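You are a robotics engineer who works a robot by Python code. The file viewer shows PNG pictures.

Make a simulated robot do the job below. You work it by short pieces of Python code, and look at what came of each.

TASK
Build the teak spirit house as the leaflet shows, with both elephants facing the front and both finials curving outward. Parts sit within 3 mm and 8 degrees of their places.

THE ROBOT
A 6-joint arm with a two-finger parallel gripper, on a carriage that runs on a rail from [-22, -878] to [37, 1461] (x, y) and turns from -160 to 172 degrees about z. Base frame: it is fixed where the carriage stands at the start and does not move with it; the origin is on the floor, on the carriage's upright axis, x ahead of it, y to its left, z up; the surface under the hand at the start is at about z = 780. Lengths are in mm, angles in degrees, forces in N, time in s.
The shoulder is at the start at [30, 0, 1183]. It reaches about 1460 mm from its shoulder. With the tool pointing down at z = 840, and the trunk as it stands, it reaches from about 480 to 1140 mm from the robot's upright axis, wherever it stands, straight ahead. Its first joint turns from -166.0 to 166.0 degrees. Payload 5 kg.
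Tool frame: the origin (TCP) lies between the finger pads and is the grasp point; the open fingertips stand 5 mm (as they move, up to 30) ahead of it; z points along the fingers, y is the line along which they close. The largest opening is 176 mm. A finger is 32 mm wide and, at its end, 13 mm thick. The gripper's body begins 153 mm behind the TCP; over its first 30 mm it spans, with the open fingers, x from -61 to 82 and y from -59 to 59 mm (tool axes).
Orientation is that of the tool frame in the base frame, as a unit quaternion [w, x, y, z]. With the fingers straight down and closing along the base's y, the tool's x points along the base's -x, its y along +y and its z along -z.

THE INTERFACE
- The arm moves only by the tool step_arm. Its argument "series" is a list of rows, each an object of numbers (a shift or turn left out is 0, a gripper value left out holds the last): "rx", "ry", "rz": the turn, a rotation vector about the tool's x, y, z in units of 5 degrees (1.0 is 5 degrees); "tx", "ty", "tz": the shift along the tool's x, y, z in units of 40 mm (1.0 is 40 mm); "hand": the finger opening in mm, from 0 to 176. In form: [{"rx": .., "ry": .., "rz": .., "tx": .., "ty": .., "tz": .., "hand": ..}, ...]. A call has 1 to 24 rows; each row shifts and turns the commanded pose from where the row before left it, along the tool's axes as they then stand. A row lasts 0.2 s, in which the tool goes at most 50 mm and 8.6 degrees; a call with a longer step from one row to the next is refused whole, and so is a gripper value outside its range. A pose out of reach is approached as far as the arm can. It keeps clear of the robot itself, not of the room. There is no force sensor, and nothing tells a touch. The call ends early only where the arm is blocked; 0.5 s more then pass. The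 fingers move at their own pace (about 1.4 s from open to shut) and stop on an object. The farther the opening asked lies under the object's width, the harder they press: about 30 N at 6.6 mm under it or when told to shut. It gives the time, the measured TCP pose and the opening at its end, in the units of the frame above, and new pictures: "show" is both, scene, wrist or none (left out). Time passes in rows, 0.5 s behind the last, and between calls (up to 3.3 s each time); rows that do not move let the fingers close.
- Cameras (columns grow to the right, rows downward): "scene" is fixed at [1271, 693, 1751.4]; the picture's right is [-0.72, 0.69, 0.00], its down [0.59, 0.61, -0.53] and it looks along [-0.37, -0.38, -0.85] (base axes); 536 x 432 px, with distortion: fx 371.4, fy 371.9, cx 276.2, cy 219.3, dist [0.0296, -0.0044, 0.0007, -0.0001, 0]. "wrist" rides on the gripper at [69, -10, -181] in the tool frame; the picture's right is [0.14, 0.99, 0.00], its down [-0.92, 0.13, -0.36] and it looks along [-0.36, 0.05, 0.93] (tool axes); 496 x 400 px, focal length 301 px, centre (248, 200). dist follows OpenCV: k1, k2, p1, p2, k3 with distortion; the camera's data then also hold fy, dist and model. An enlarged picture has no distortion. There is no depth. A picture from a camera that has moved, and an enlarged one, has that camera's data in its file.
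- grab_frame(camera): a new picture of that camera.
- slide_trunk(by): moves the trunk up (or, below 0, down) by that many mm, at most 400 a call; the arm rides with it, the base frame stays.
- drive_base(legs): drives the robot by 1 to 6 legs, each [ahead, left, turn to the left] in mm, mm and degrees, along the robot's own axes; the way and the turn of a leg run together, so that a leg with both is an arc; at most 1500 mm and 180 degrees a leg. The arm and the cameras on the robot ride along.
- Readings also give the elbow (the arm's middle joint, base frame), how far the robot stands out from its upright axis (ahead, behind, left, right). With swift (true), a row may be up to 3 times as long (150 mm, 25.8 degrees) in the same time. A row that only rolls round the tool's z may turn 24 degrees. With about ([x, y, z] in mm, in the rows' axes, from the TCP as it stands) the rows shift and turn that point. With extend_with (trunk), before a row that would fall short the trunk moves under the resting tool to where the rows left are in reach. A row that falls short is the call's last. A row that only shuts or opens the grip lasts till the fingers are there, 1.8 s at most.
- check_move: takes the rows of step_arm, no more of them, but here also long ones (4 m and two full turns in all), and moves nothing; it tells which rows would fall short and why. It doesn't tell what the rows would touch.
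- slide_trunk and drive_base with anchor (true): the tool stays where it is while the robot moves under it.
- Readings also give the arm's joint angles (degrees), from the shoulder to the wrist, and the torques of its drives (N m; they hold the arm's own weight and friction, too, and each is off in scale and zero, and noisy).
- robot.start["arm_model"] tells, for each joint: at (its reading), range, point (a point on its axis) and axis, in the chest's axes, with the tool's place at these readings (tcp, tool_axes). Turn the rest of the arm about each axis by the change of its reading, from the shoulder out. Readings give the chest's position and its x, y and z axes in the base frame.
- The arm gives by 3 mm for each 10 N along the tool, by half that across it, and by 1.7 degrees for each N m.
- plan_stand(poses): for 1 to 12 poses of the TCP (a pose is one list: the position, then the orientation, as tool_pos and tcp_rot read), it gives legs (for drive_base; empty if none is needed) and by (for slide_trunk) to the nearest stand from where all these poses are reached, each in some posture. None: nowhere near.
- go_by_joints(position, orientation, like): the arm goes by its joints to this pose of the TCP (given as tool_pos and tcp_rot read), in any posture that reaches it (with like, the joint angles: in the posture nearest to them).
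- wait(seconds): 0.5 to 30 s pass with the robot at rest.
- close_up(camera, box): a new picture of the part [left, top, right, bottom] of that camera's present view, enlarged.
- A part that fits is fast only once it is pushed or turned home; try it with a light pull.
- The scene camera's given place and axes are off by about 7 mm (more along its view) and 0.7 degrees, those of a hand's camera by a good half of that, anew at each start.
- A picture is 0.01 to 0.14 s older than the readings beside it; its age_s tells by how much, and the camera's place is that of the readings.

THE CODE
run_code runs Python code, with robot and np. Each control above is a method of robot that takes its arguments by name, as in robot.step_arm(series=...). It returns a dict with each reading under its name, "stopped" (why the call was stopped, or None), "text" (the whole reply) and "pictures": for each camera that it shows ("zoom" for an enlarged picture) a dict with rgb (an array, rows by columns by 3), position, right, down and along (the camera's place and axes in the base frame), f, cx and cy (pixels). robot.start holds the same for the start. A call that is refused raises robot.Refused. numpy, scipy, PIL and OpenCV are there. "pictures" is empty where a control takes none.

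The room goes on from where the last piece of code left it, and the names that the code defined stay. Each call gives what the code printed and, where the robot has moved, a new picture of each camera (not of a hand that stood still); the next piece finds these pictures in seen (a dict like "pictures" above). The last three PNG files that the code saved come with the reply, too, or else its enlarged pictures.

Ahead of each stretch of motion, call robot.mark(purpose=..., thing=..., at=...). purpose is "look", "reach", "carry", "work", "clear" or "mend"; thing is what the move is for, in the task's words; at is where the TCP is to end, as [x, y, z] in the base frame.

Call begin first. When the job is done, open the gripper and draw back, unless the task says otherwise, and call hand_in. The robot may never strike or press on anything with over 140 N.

Request:
begin()

```text
The code runs in /workdir/runs/start0.
time_s: 0.0
tool_pos: [713.7, -253.6, 1055.4]
tcp_rot: [0.0, 0.001, 1.0, 0.001]
gripper_width: 175.9
joint angles: [20.3, 32.0, 0.0, 106.4, 0.0, 41.6, -20.4]
joint torques: [-3.51, -58.9, 7.18, -18.83, 0.15, 0.45, -0.65]
elbow: [393.0, -133.9, 1707.6]
trunk travel left (down, up): [-150.0, 200.0]
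robot x, y, heading: [2.9, -1.2, -0.0]
stands out: [782.0, 247.0, 1695.0, 1111.0]
chest position: [-0.5, 0.1, 1183.2]
chest axes: [[1.0, 0.0, 0.0], [0.0, 1.0, 0.0], [0.0, 0.0, 1.0]]
at 0 s; pictures: scene, wrist
```

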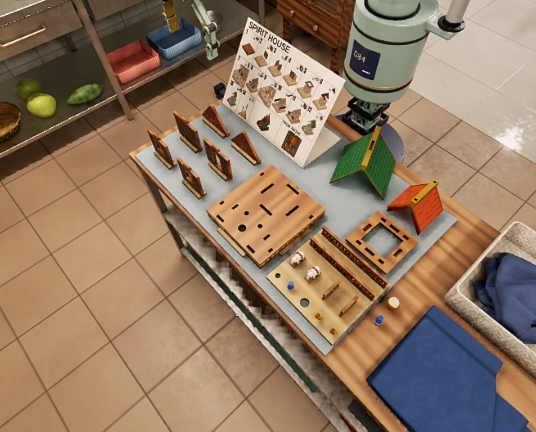

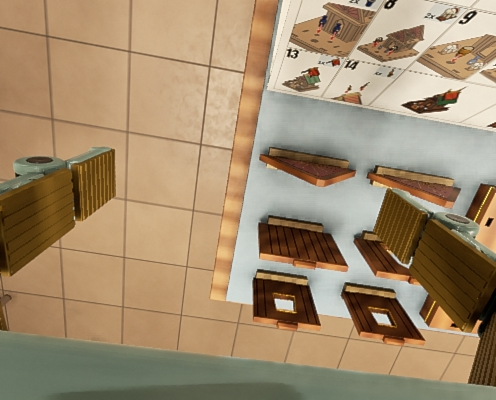

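```python
print({k:v for k,v in robot.start.items() if k not in('pictures',)})
for k,p in robot.start['pictures'].items():
    print(k,{a:b for a,b in p.items() if a!='rgb'})
r=robot.close_up(camera='scene',box=[215,10,355,170])
print(r['text'])
print({a:b for a,b in r['pictures']['zoom'].items() if a!='rgb'}, r['pictures']['zoom']['rgb'].shape)
```

```text
{'stopped': None, 'text': 'time_s: 0.0\ntool_pos: [713.7, -253.6, 1055.4]\ntcp_rot: [0.0, 0.001, 1.0, 0.001]\ngripper_width: 175.9\njoint angles: [20.3, 32.0, 0.0, 106.4, 0.0, 41.6, -20.4]\njoint torques: [-3.51, -58.9, 7.18, -18.83, 0.15, 0.45, -0.65]\nelbow: [393.0, -133.9, 1707.6]\ntrunk travel left (down, up): [-150.0, 200.0]\nrobot x, y, heading: [2.9, -1.2, -0.0]\nstands out: [782.0, 247.0, 1695.0, 1111.0]\nchest position: [-0.5, 0.1, 1183.2]\nchest axes: [[1.0, 0.0, 0.0], [0.0, 1.0, 0.0], [0.0, 0.0, 1.0]]', 'time_s': 0.0, 'tool_pos': [713.7, -253.6, 1055.4], 'tcp_rot': [0.0, 0.001, 1.0, 0.001], 'gripper_width': 175.9, 'joint angles': [20.3, 32.0, 0.0, 106.4, 0.0, 41.6, -20.4], 'joint torques': [-3.51, -58.9, 7.18, -18.83, 0.15, 0.45, -0.65], 'elbow': [393.0, -133.9, 1707.6], 'trunk travel left (down, up)': [-150.0, 200.0], 'robot x, y, heading': [2.9, -1.2, -0.0], 'stands out': [782.0, 247.0, 1695.0, 1111.0], 'chest position': [-0.5, 0.1, 1183.2], 'chest axes': [[1.0, 0.0, 0.0], [0.0, 1.0, 0.0], [0.0, 0.0, 1.0]], 'arm_model': {'at': [20.35, 32.01, 0.0, 106.4, 0.0, 41.59, -20.35], 'range': [[-164.0, 164.0], [-84.0, 118.0], [0.0, 0.0], [2.0, 147.0], [-164.0, 164.0], [-115.0, 115.0], [-172.0, 172.0]], 'point': [[30.0, 0.0, -178.0], [30.0, 0.0, 0.0], [126.9, -35.9, 165.2], [388.7, -133.0, 527.0], [513.9, -179.4, 444.2], [713.0, -253.3, 205.0], [713.0, -253.3, 135.0]], 'axis': [[0.0, 0.0, -1.0], [0.3477, 0.9376, 0.0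], [0.0, 0.0, 0.0], [0.3477, 0.9376, 0.0], [0.6224, -0.2308, -0.7479], [0.3477, 0.9376, 0.0], [0.0, 0.0, -1.0]], 'slides': [False, False, False, False, False, False, False], 'tcp': [713.0, -253.3, -128.0], 'tool_axes': [[-1.0, -0.0001, 0.0], [-0.0001, 1.0, 0.0], [0.0, 0.0, -1.0]]}}
scene {'position': array([1271. ,  693. , 1751.4]), 'right': array([-0.7221,  0.6918,  0.    ]), 'down': array([ 0.5859,  0.6115, -0.5318]), 'along': array([-0.3679, -0.384 , -0.8469]), 'f': 371.4, 'cx': 276.2, 'cy': 219.3, 'fy': 371.9, 'dist': array([ 0.0296, -0.0044,  0.0007, -0.0001,  0.    ]), 'model': 'radial', 'age_s': 0.039}
wrist {'position': array([ 644.2, -264.2, 1237.3]), 'right': array([-1.385e-01,  9.904e-01,  7.000e-04]), 'down': array([0.9236, 0.1289, 0.3611]), 'along': array([ 0.3575,  0.0507, -0.9325]), 'f': 300.8, 'cx': 248.0, 'cy': 200.0, 'age_s': 0.046}
2.74 times; it has an f, cx and cy of its own
{'position': array([1271. ,  693. , 1751.4]), 'right': array([-0.7221,  0.6918,  0.    ]), 'down': array([ 0.5859,  0.6115, -0.5318]), 'along': array([-0.3679, -0.384 , -0.8469]), 'f': 1017.9, 'cx': 243.8, 'cy': 568.4, 'age_s': 0.039} (434, 536, 3)
at 0 s; pictures: 002_zoom.png
```

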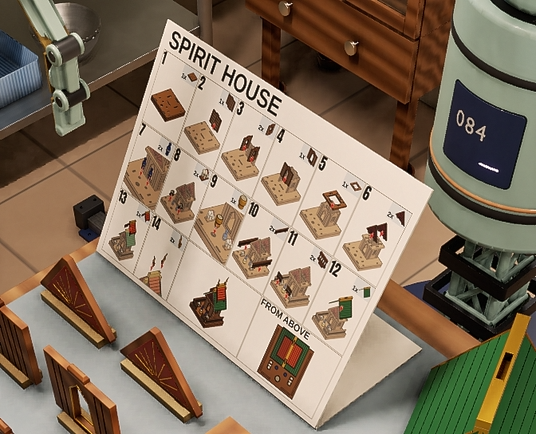

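```python
from PIL import Image
import cv2
def zoom(cam,box):
    r=robot.close_up(camera=cam,box=list(box))
    return r['pictures']['zoom']
def save(name,rgb,s=1):
    im=Image.fromarray(np.asarray(rgb).astype(np.uint8))
    if s!=1: im=im.resize((int(im.width*s),int(im.height*s)),Image.LANCZOS)
    im.save(name)
Z={}
Z['a']=zoom('scene',[225,30,314,102]);Z['b']=zoom('scene',[260,60,349,132]);Z['c']=zoom('scene',[220,80,309,152])
for k in 'abc': save(f'z{k}.png',Z[k]['rgb'],2)
```

```text
at 0 s; pictures: za.png, zb.png, zc.png
```

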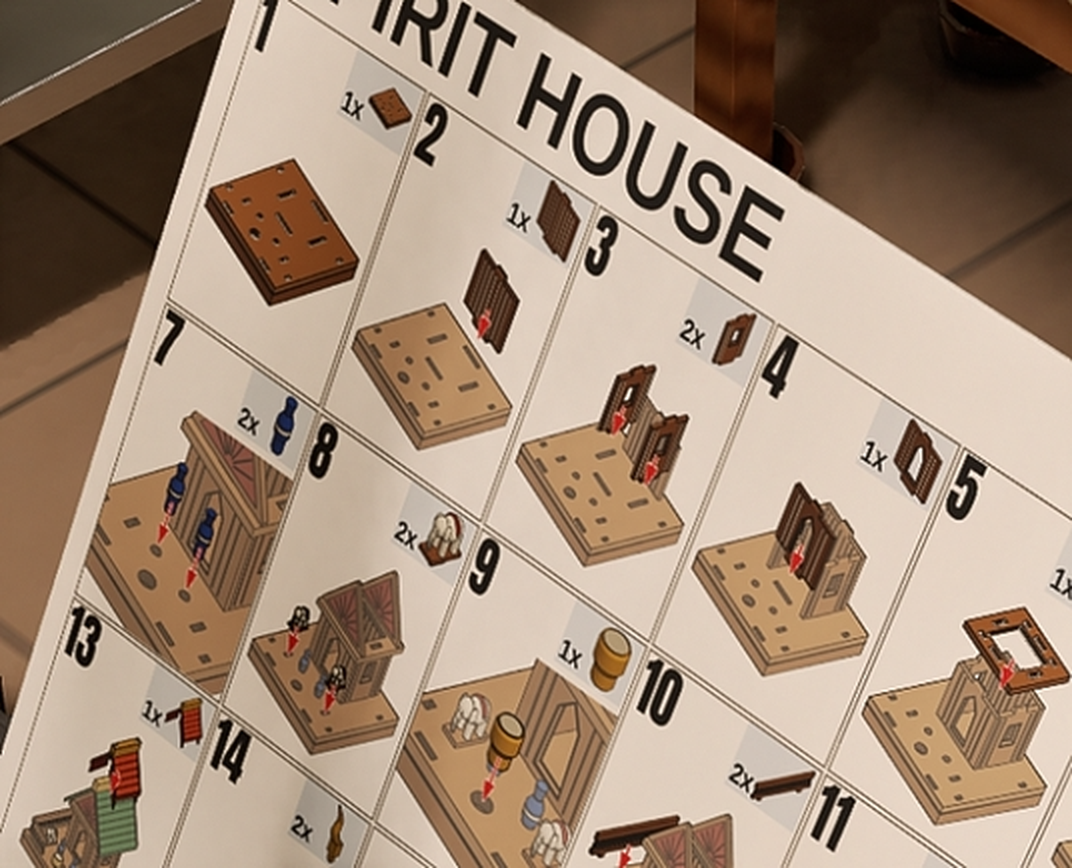

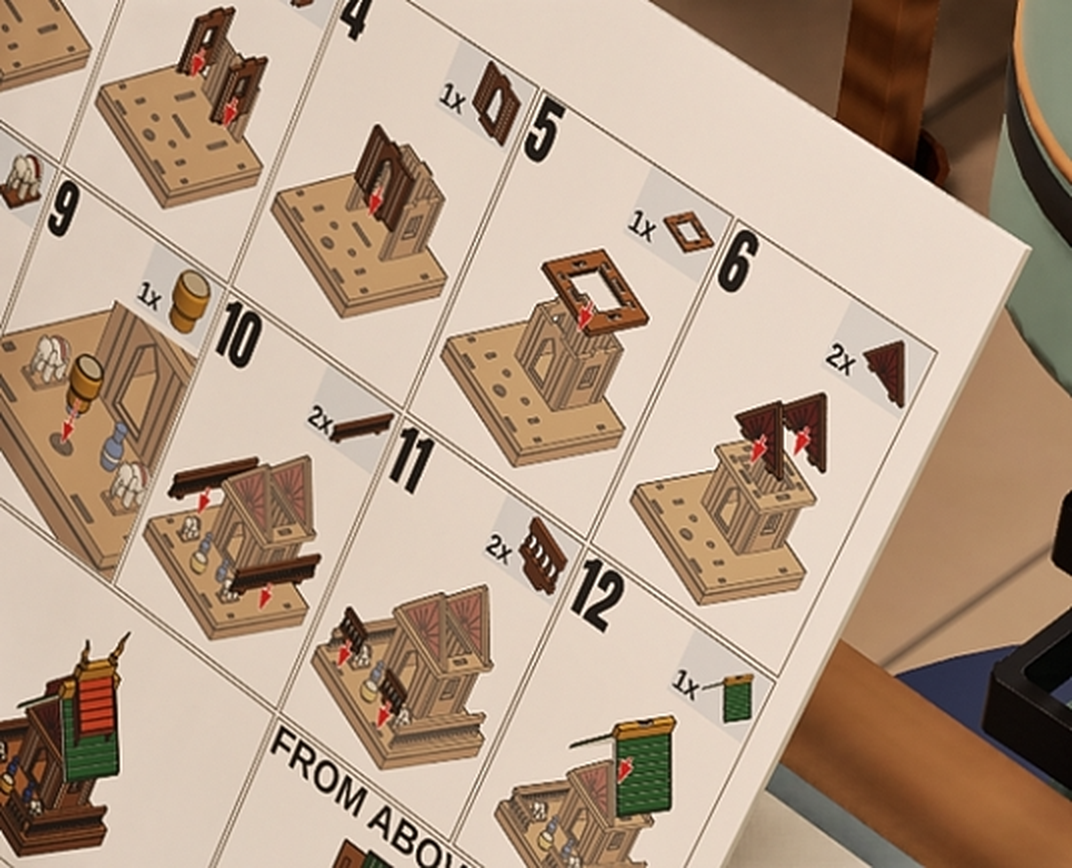

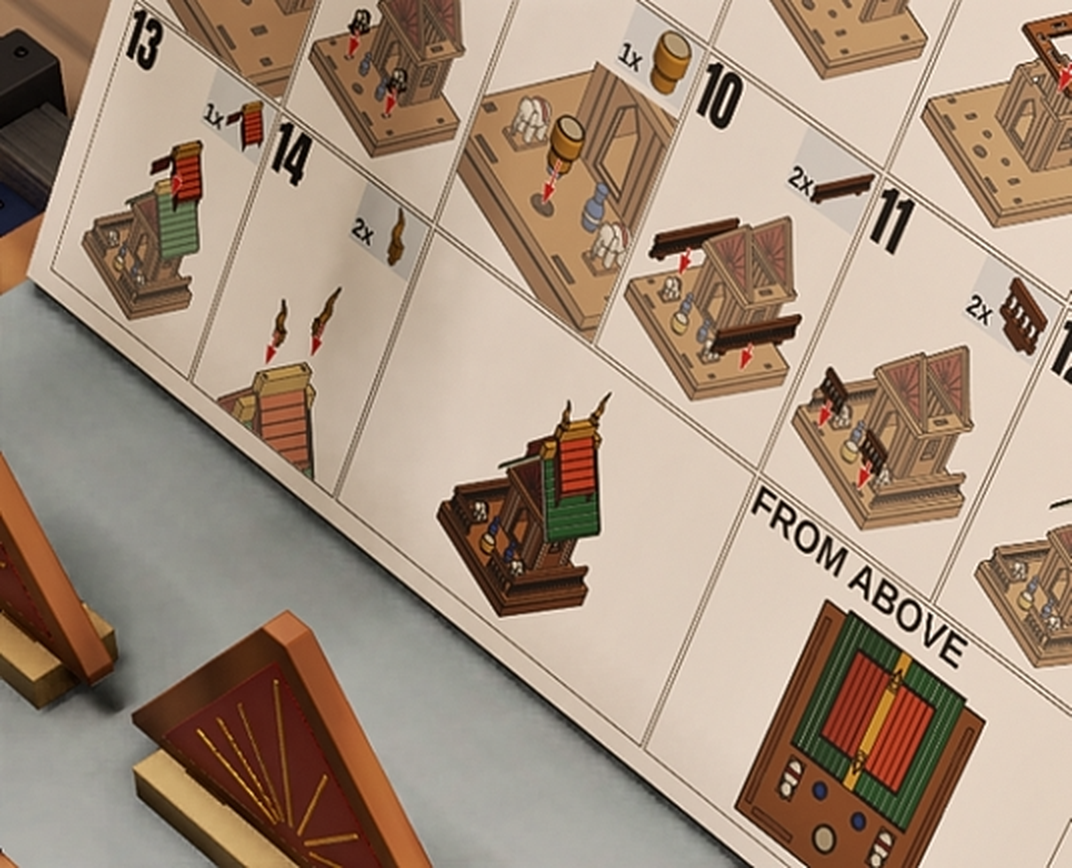

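```python
def mosaic(cam,box,S=6,W=None,H=None):
    # virtual pinhole picture with f=S*f0 out of zoom tiles
    p0=robot.start['pictures'][cam]
    w,h=(536,432) if cam=='scene' else (496,400)
    tw,th=w/S,h/S
    f=p0['f']*S
    l,t,r,b=box
    out=np.zeros((int((b-t)*S),int((r-l)*S),3),np.uint8)
    cx=(p0['cx']-l)*S; cy=(p0['cy']-t)*S
    wsum=np.zeros(out.shape[:2],np.float32); acc=np.zeros(out.shape,np.float32)
    nx=max(1,int(np.ceil((r-l-tw)/(tw*0.88)))+1); ny=max(1,int(np.ceil((b-t-th)/(th*0.88)))+1)
    for x in np.linspace(l,max(l,r-tw),nx):
        for y in np.linspace(t,max(t,b-th),ny):
            z=zoom(cam,[int(x),int(y),int(x)+int(np.ceil(tw)),int(y)+int(np.ceil(th))])
            s=f/z['f']
            M=np.array([[s,0,cx-s*z['cx']+0.5*s-0.5],[0,s,cy-s*z['cy']+0.5*s-0.5]])
            M=np.array([[s,0,cx-s*z['cx']],[0,s,cy-s*z['cy']]])
            hh,ww=z['rgb'].shape[:2]
            wt=np.minimum.outer(np.minimum(np.arange(hh)+1,hh-np.arange(hh)),np.minimum(np.arange(ww)+1,ww-np.arange(ww))).astype(np.float32)**2
            acc+=cv2.warpAffine(z['rgb'].astype(np.float32),M,out.shape[1::-1],flags=cv2.INTER_CUBIC,borderMode=cv2.BORDER_REPLICATE)*(wm:=cv2.warpAffine(wt,M,out.shape[1::-1]))[...,None]
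            wsum+=wm
    out=np.clip(acc/np.maximum(wsum,1e-6)[...,None],0,255).astype(np.uint8)
    return dict(rgb=out,position=z['position'],right=z['right'],down=z['down'],along=z['along'],f=f,cx=cx,cy=cy)
import time
t=time.time()
M0=mosaic('scene',[120,10,470,370])
print(time.time()-t,M0['rgb'].shape)
save('m0.png',M0['rgb'])
```

```text
37.95441818237305 (2160, 2100, 3)
at 0 s; pictures: none, as the robot has not moved
```

View /workdir/runs/start0/m0.png

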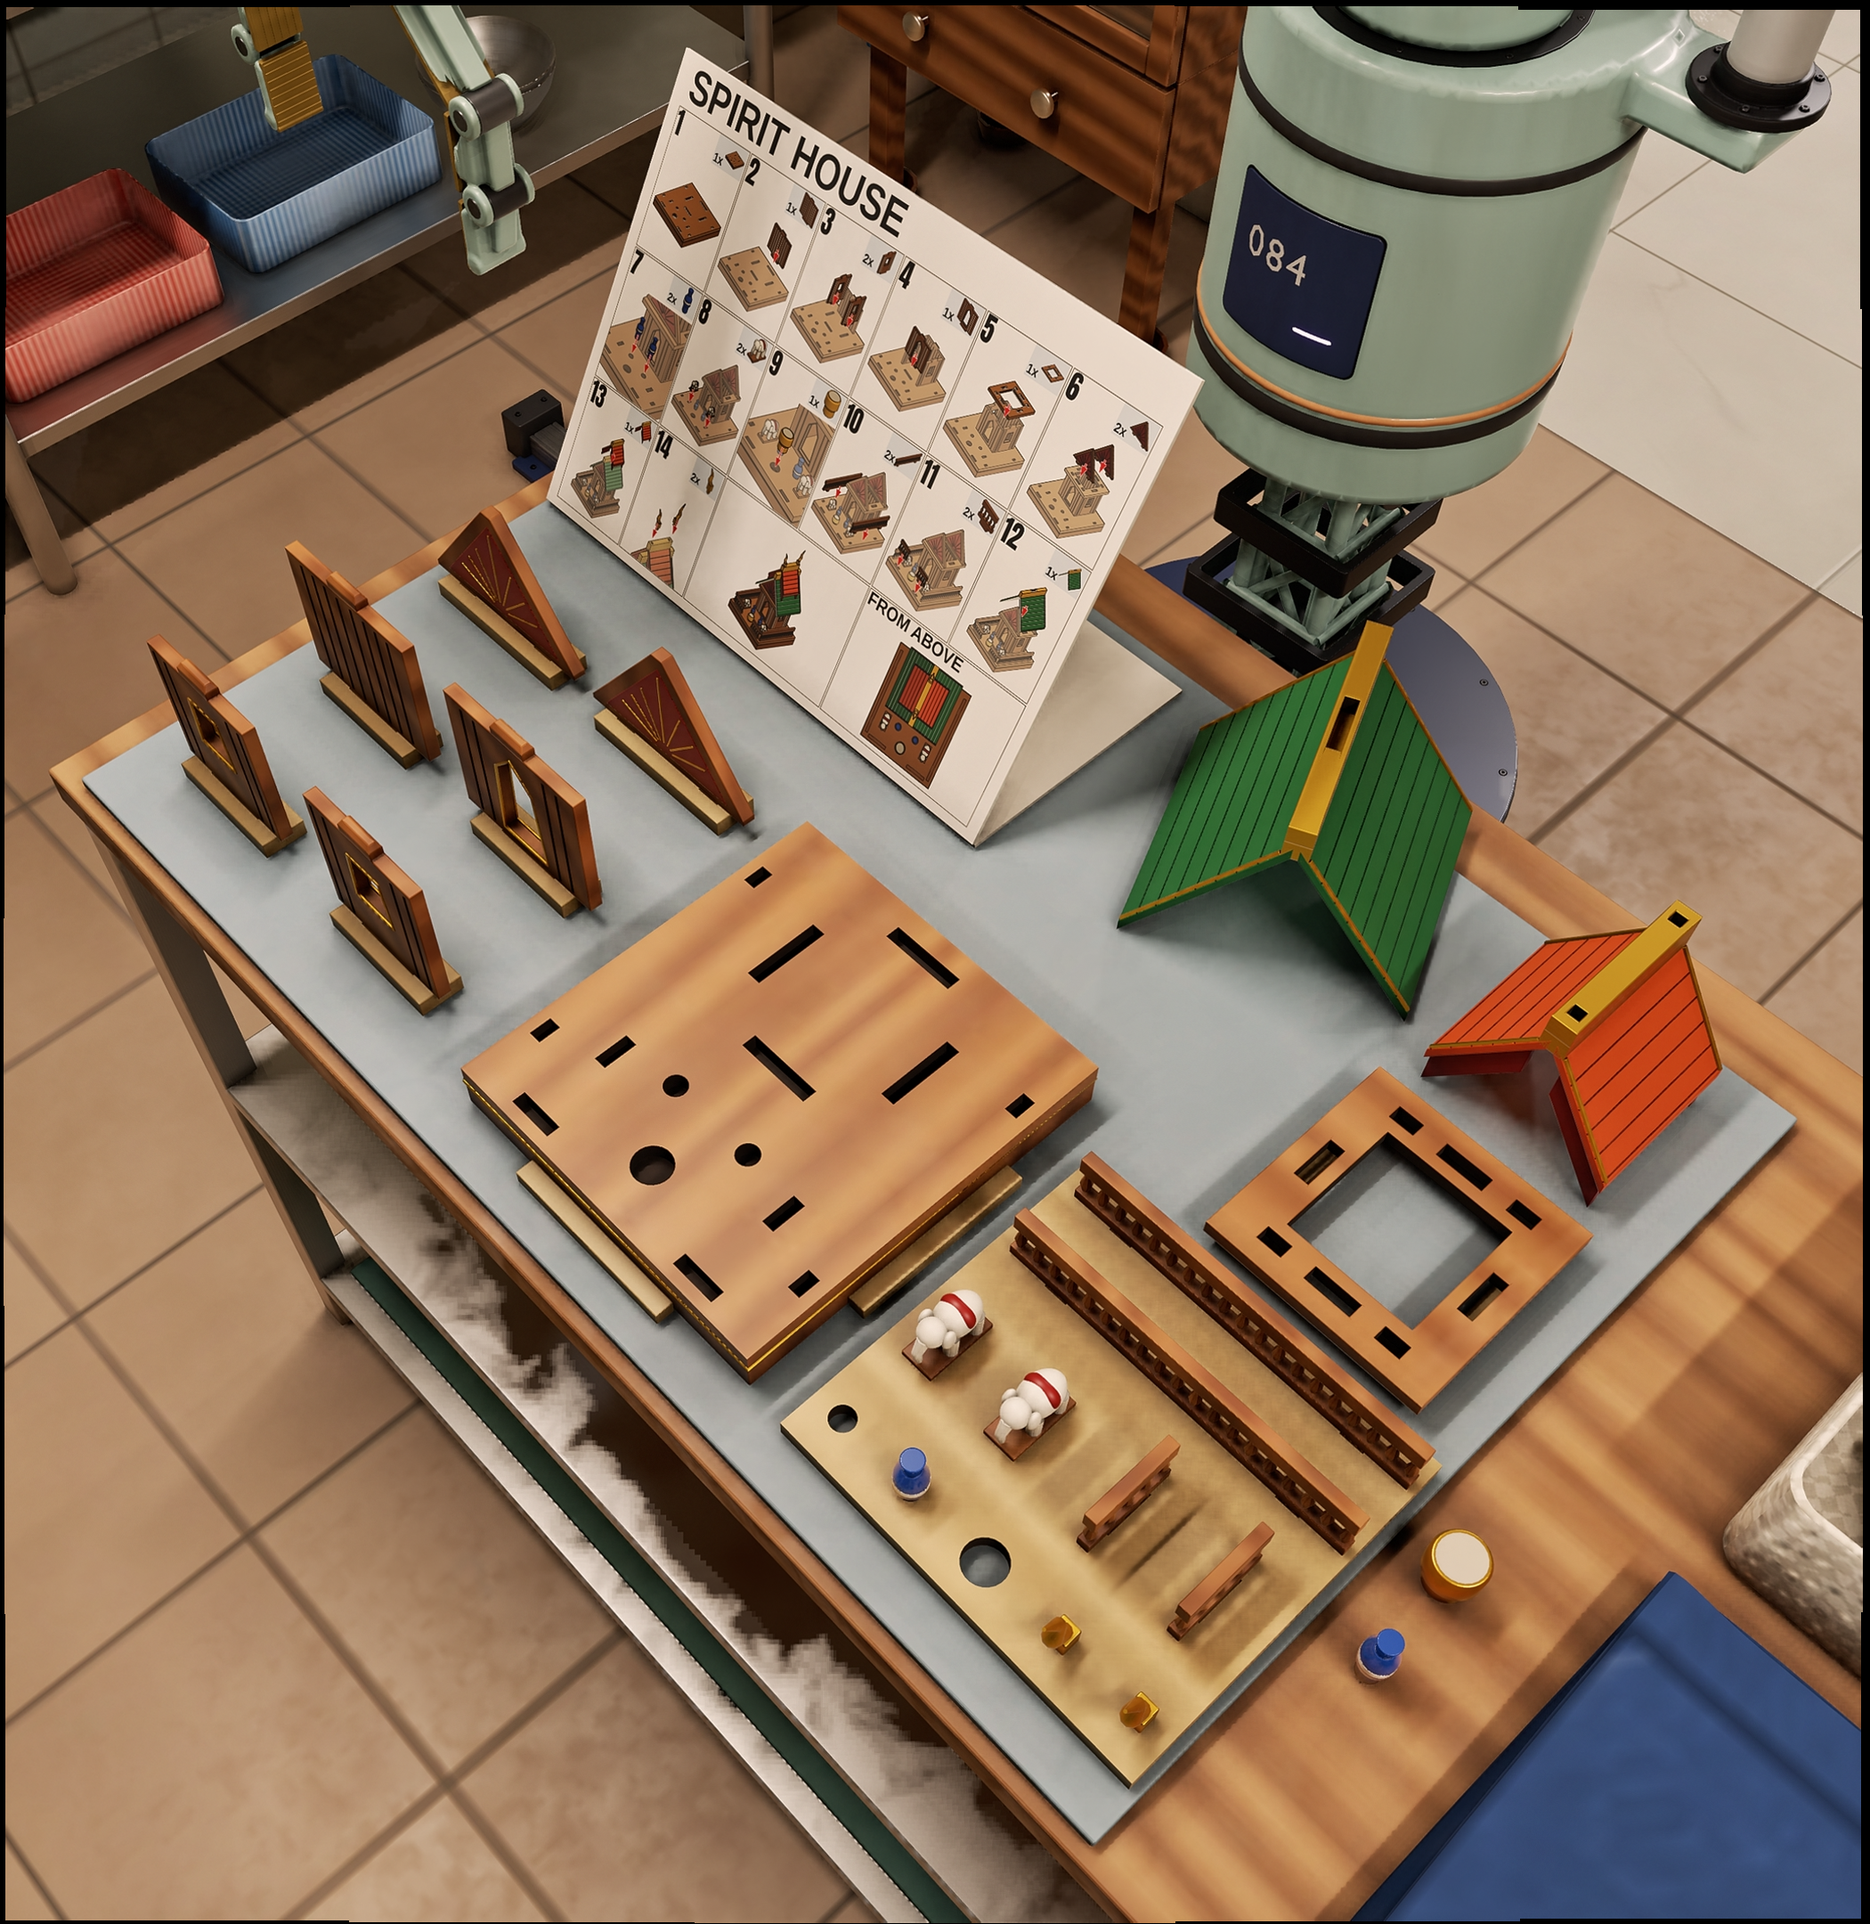

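```python
s=2100/1904
src=np.float32([[699,50],[1225,390],[993,860],[558,510]])*s
Hm=cv2.getPerspectiveTransform(src,np.float32([[0,0],[2400,0],[2400,1800],[0,1800]]))
L=cv2.warpPerspective(M0['rgb'],Hm,(2400,1800),flags=cv2.INTER_CUBIC)
save('l1.png',L[200:1250,0:1250]);save('l2.png',L[200:1250,1150:2400]);save('l3.png',L[1180:1800,:],0.65)
```

```text
at 0 s; pictures: l1.png, l2.png, l3.png
```

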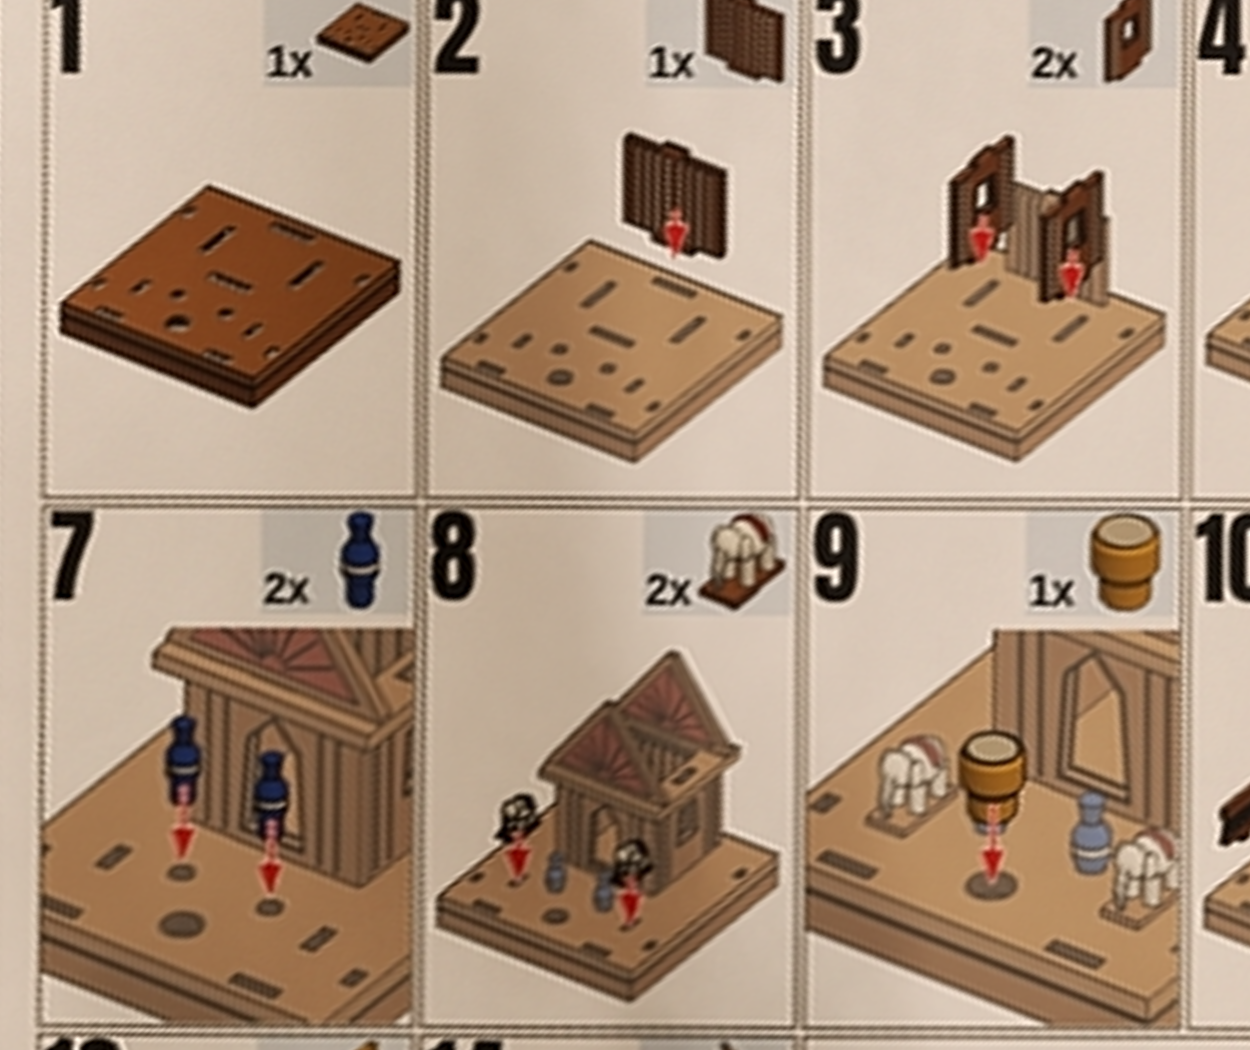

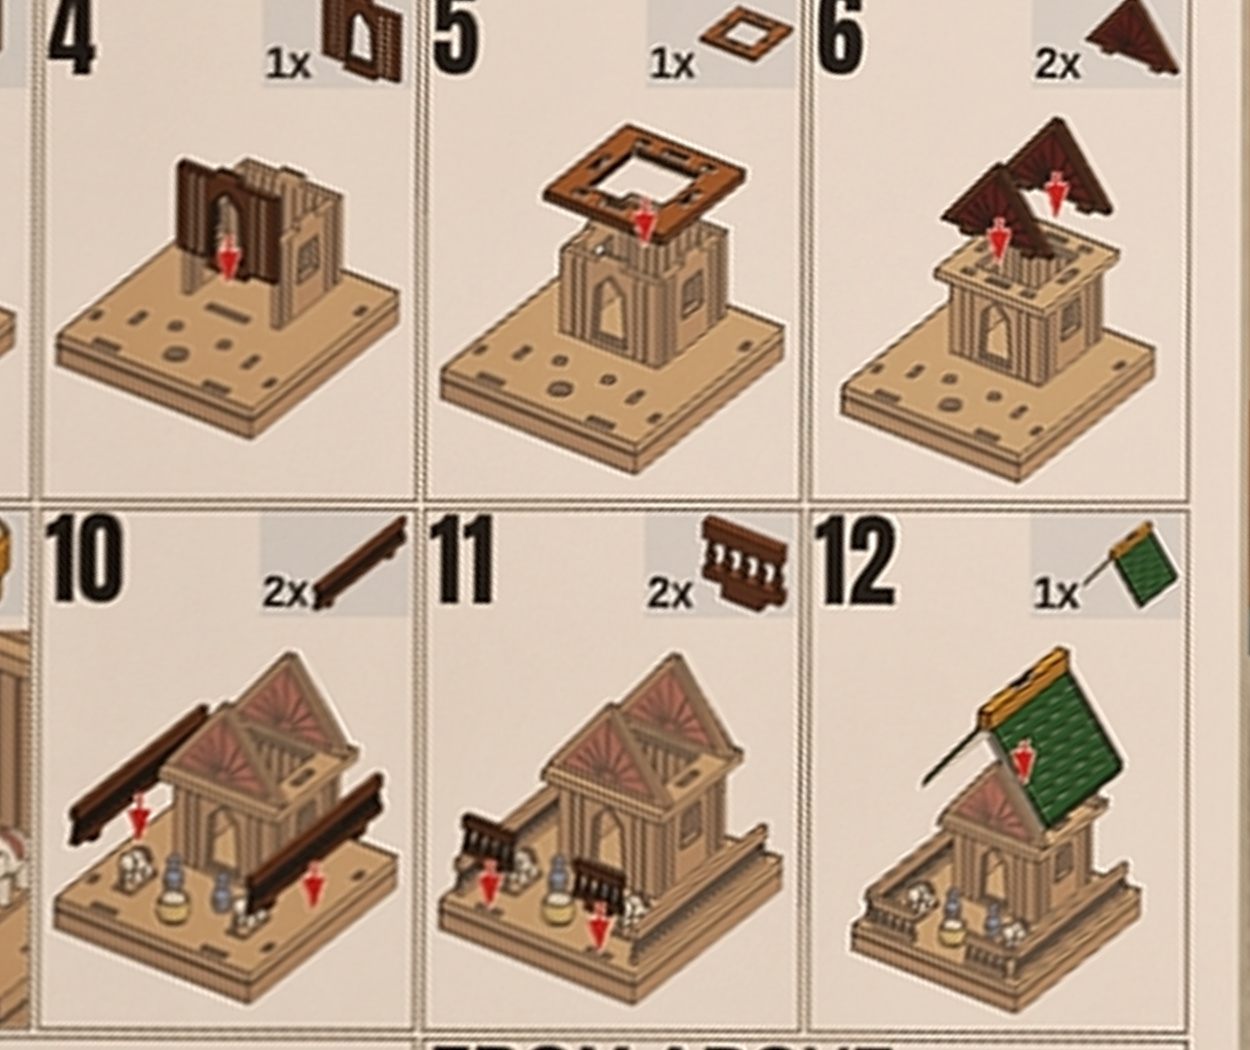

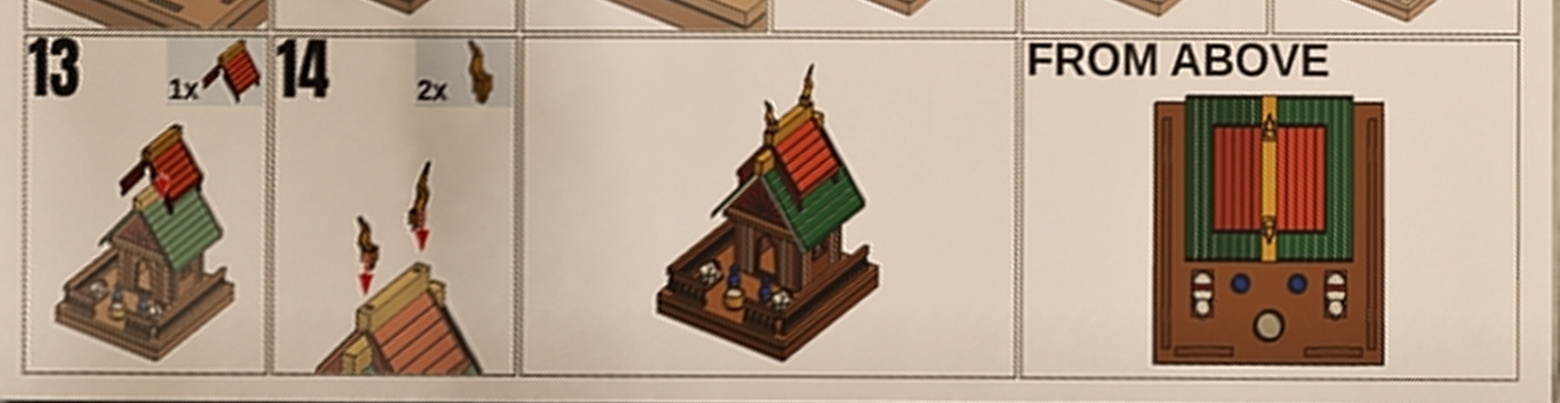

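```python
from scipy.spatial.transform import Rotation as Rot
def proj(p,X):
    X=np.asarray(X,float); d=X-p['position']
    z=d@p['along']
    return np.stack([p['cx']+p['f']*(d@p['right'])/z,p['cy']+p['f']*(d@p['down'])/z],-1)
def ray(p,uv):
    uv=np.asarray(uv,float)
    d=((uv[...,0:1]-p['cx'])/p['f'])*p['right']+((uv[...,1:2]-p['cy'])/p['f'])*p['down']+p['along']
    return d
def onz(p,uv,z):
    d=ray(p,uv); t=(z-p['position'][2])/d[...,2:3]
    return p['position']+t*d
def ortho(p,z,x0,x1,y0,y1,res=4):
    # picture: rows = x increasing downward, columns = y increasing to right
    xs=np.arange(x0,x1,1/res); ys=np.arange(y0,y1,1/res)
    X=np.stack(list(np.meshgrid(xs,ys,indexing='ij'))+[np.full((len(xs),len(ys)),z)],-1)
    uv=proj(p,X).astype(np.float32)
    return cv2.remap(p['rgb'],uv[...,0],uv[...,1],cv2.INTER_CUBIC)
def crop(p,box,s=2,name=None,grid=50):
    l,t,r,b=[int(v) for v in box]
    im=cv2.resize(p['rgb'][t:b,l:r],None,fx=s,fy=s,interpolation=cv2.INTER_CUBIC).copy()
    if grid:
        for x in range((l//grid+1)*grid,r,grid):
            X=int((x-l+.5)*s); cv2.line(im,(X,0),(X,8),(0,255,255),1); cv2.putText(im,str(x),(X+2,20),0,0.4,(0,255,255),1)
        for y in range((t//grid+1)*grid,b,grid):
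            Y=int((y-t+.5)*s); cv2.line(im,(0,Y),(8,Y),(0,255,255),1); cv2.putText(im,str(y),(10,Y+4),0,0.4,(0,255,255),1)
    if name: save(name,im)
    return im
for n,uv in dict(mat1=(85,793),mat2=(1115,1876),mat3=(1828,1138),b1=(822,838),b2=(1118,1088),b3=(762,1385),b4=(470,1088)).items():
    print(n,onz(M0,np.array(uv)*s,783).round(1),onz(M0,np.array(uv)*s,810).round(1))
t=time.time()
W0=mosaic('wrist',[230,0,496,360],S=4)
print(time.time()-t)
save('w0.png',W0['rgb'])
save('o0.png',ortho(M0,783,350,1000,-320,700,1.4))
```

```text
mat1 [1021.4 -268.4  783. ] [1028.4 -241.6  810. ]
mat2 [1039.5  627.9  783. ] [1045.9  629.7  810. ]
mat3 [450.2 636.7 783. ] [473.1 638.3 810. ]
b1 [709.5  81.9 783. ] [725.2  99.  810. ]
b2 [715.2 335.8 783. ] [730.7 345.8 810. ]
b3 [989.4 332.5 783. ] [997.3 342.5 810. ]
b4 [984.2  78.1 783. ] [992.2  95.2 810. ]
9.342827558517456
at 0 s; pictures: w0.png, o0.png
```

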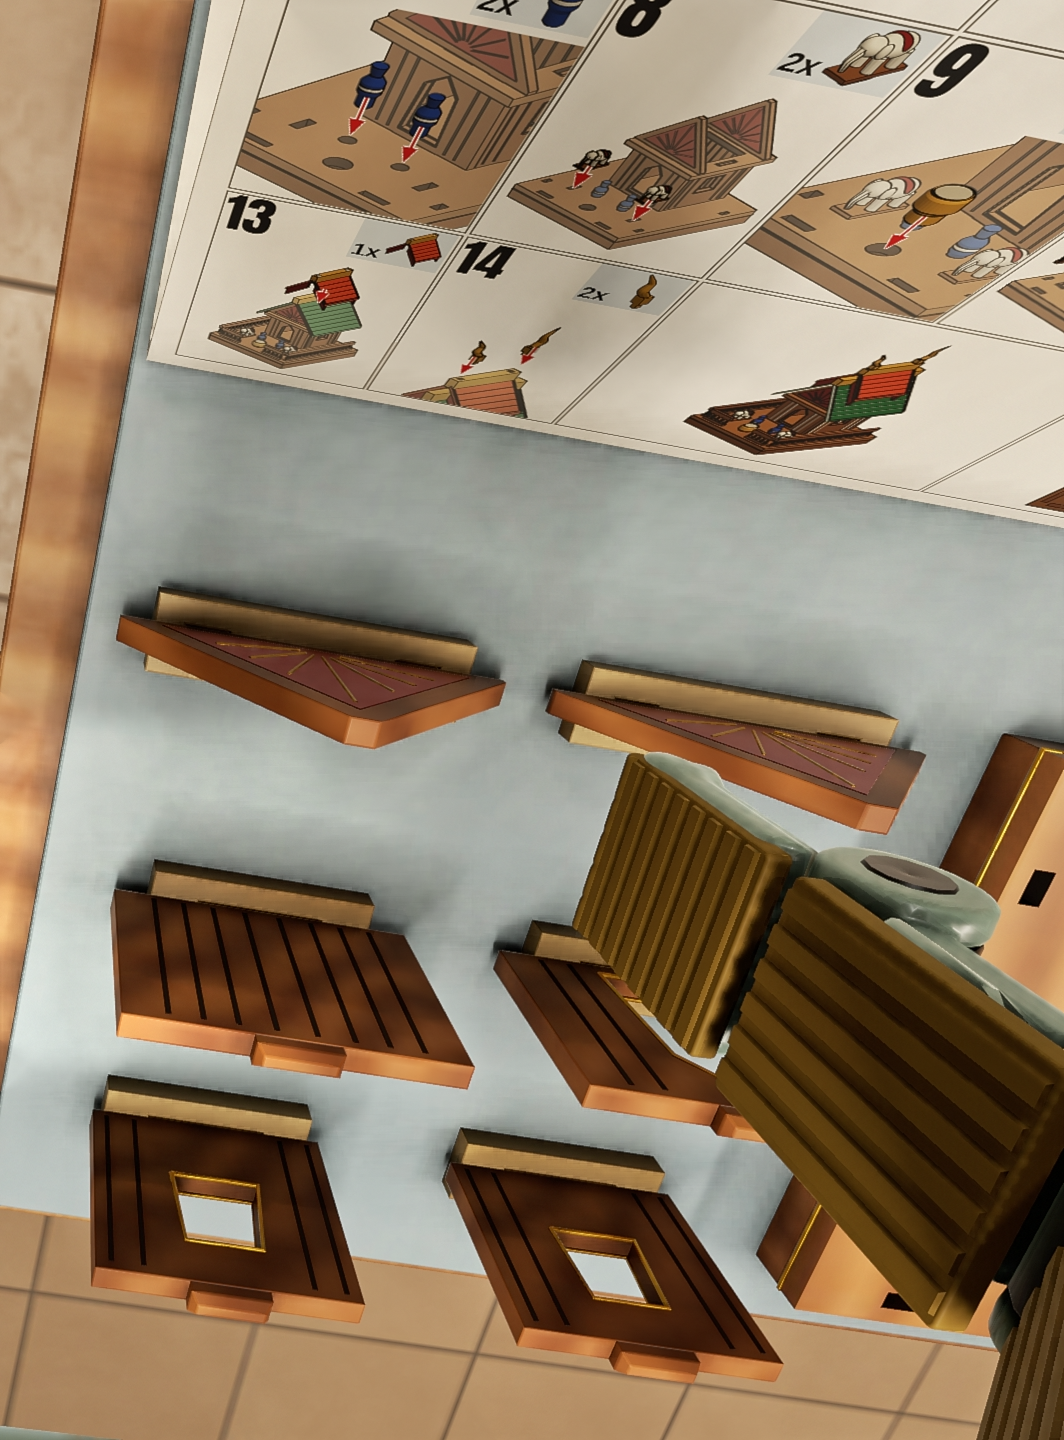

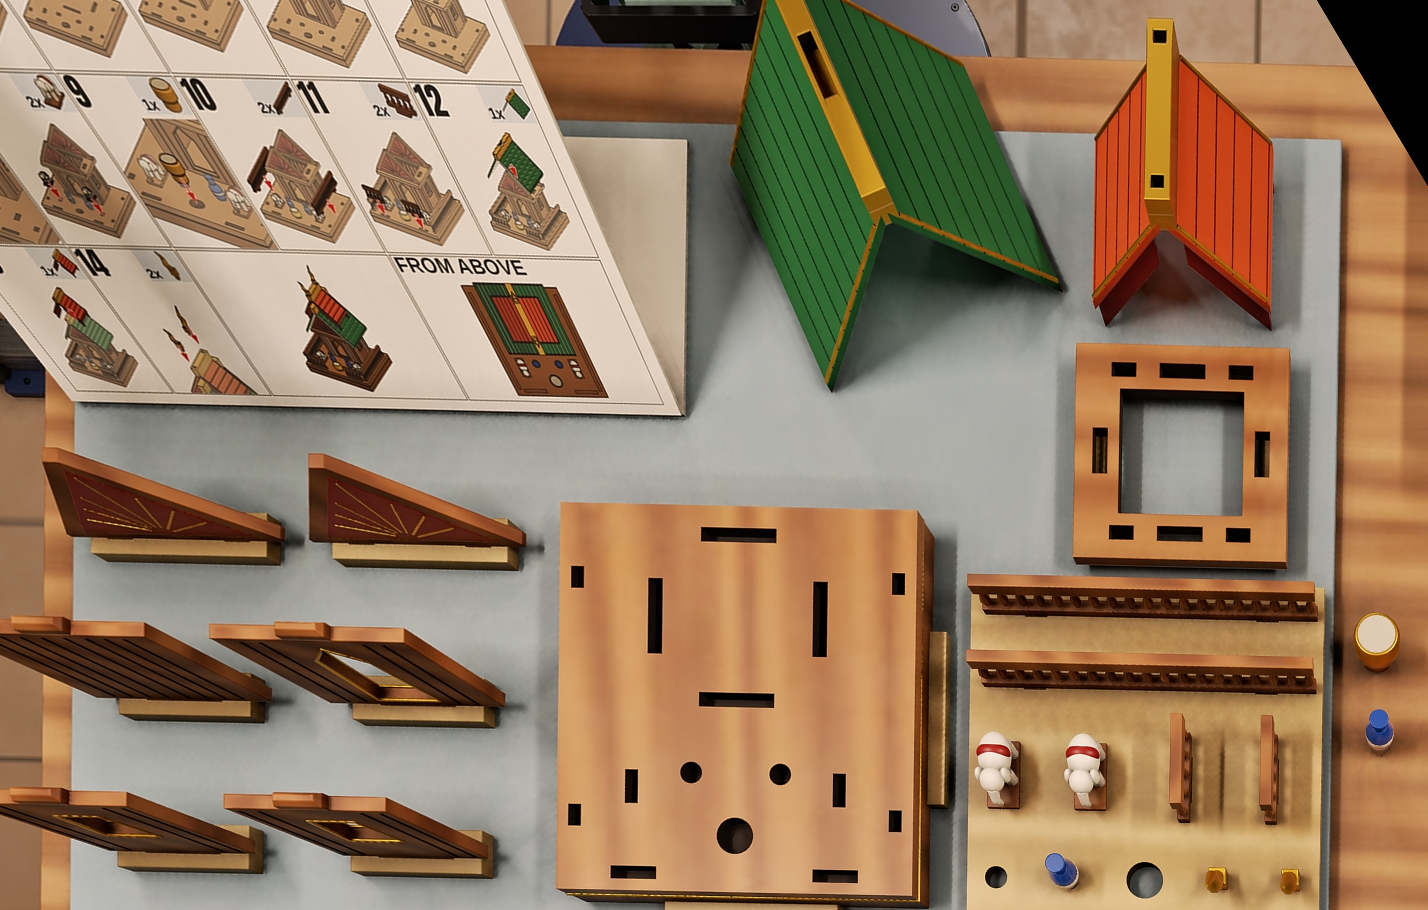

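```python
def tri(obs):
    A=np.zeros((3,3));b=np.zeros(3);L=[]
    for p,uv in obs:
        d=ray(p,uv);d/=np.linalg.norm(d);P=np.eye(3)-np.outer(d,d);A+=P;b+=P@p['position'];L.append((P,p['position']))
    X=np.linalg.solve(A,b)
    return X,max(np.linalg.norm(P@(X-o)) for P,o in L)
S0=2100/1904
pairs={'bw++':((409,663),(469,1088)),'bw-+':((421,655),(473,1066)),'bw+-':((291,557),(117,1036)),'bw--':((303,550),(118,1013)),
'sw1+-':((150,654),(92,1285)),'sw1++':((247,745),(361,1322)),'sw2+-':((309,808),(518,1345)),'sw2++':((418,911),(778,1381)),
'fw+-':((451,702),(582,1106)),'g1 +-':((486,522),(344,744)),'g2 ++':((670,671),(886,833)),'base--':((822,838),(1060,752)),'base+-':((470,1088),(796,1308)),'leafBL':((558,510),(147,360))}
for k,(a,b) in pairs.items():
    X,e=tri([(M0,np.array(a)*S0),(W0,b)]);print(k,X.round(1),round(e,1))
crop(M0,[130,540,900,1170],1.9,'c1.png');crop(M0,[850,1260,1720,2050],1.6,'c2.png');crop(M0,[1220,660,2050,1620],1.4,'c3.png')
```

```text
bw++ [ 858.6 -103.8  901.6] 3.3
bw-+ [ 849.8 -104.5  901.5] 2.9
bw+- [ 856.1 -222.8  901.6] 4.4
bw-- [ 847.3 -223.5  901.4] 4.0
sw1+- [ 962.5 -215.5  898.1] 4.6
sw1++ [ 963.4 -116.1  899.9] 3.8
sw2+- [965.9 -55.6 898.8] 2.6
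sw2++ [967.3  44.2 899.9] 1.6
fw+- [860.1 -63.8 900.6] 2.4
g1 +- [ 748.7 -170.5  898.4] 4.0
g2 ++ [751.8   1.4 898. ] 1.4
base-- [734.3 109.1 825.9] 0.1
base+- [996.  105.7 825.4] 1.0
leafBL [ 651.  -239.3  807.6] 2.7
at 0 s; pictures: c1.png, c2.png, c3.png
```

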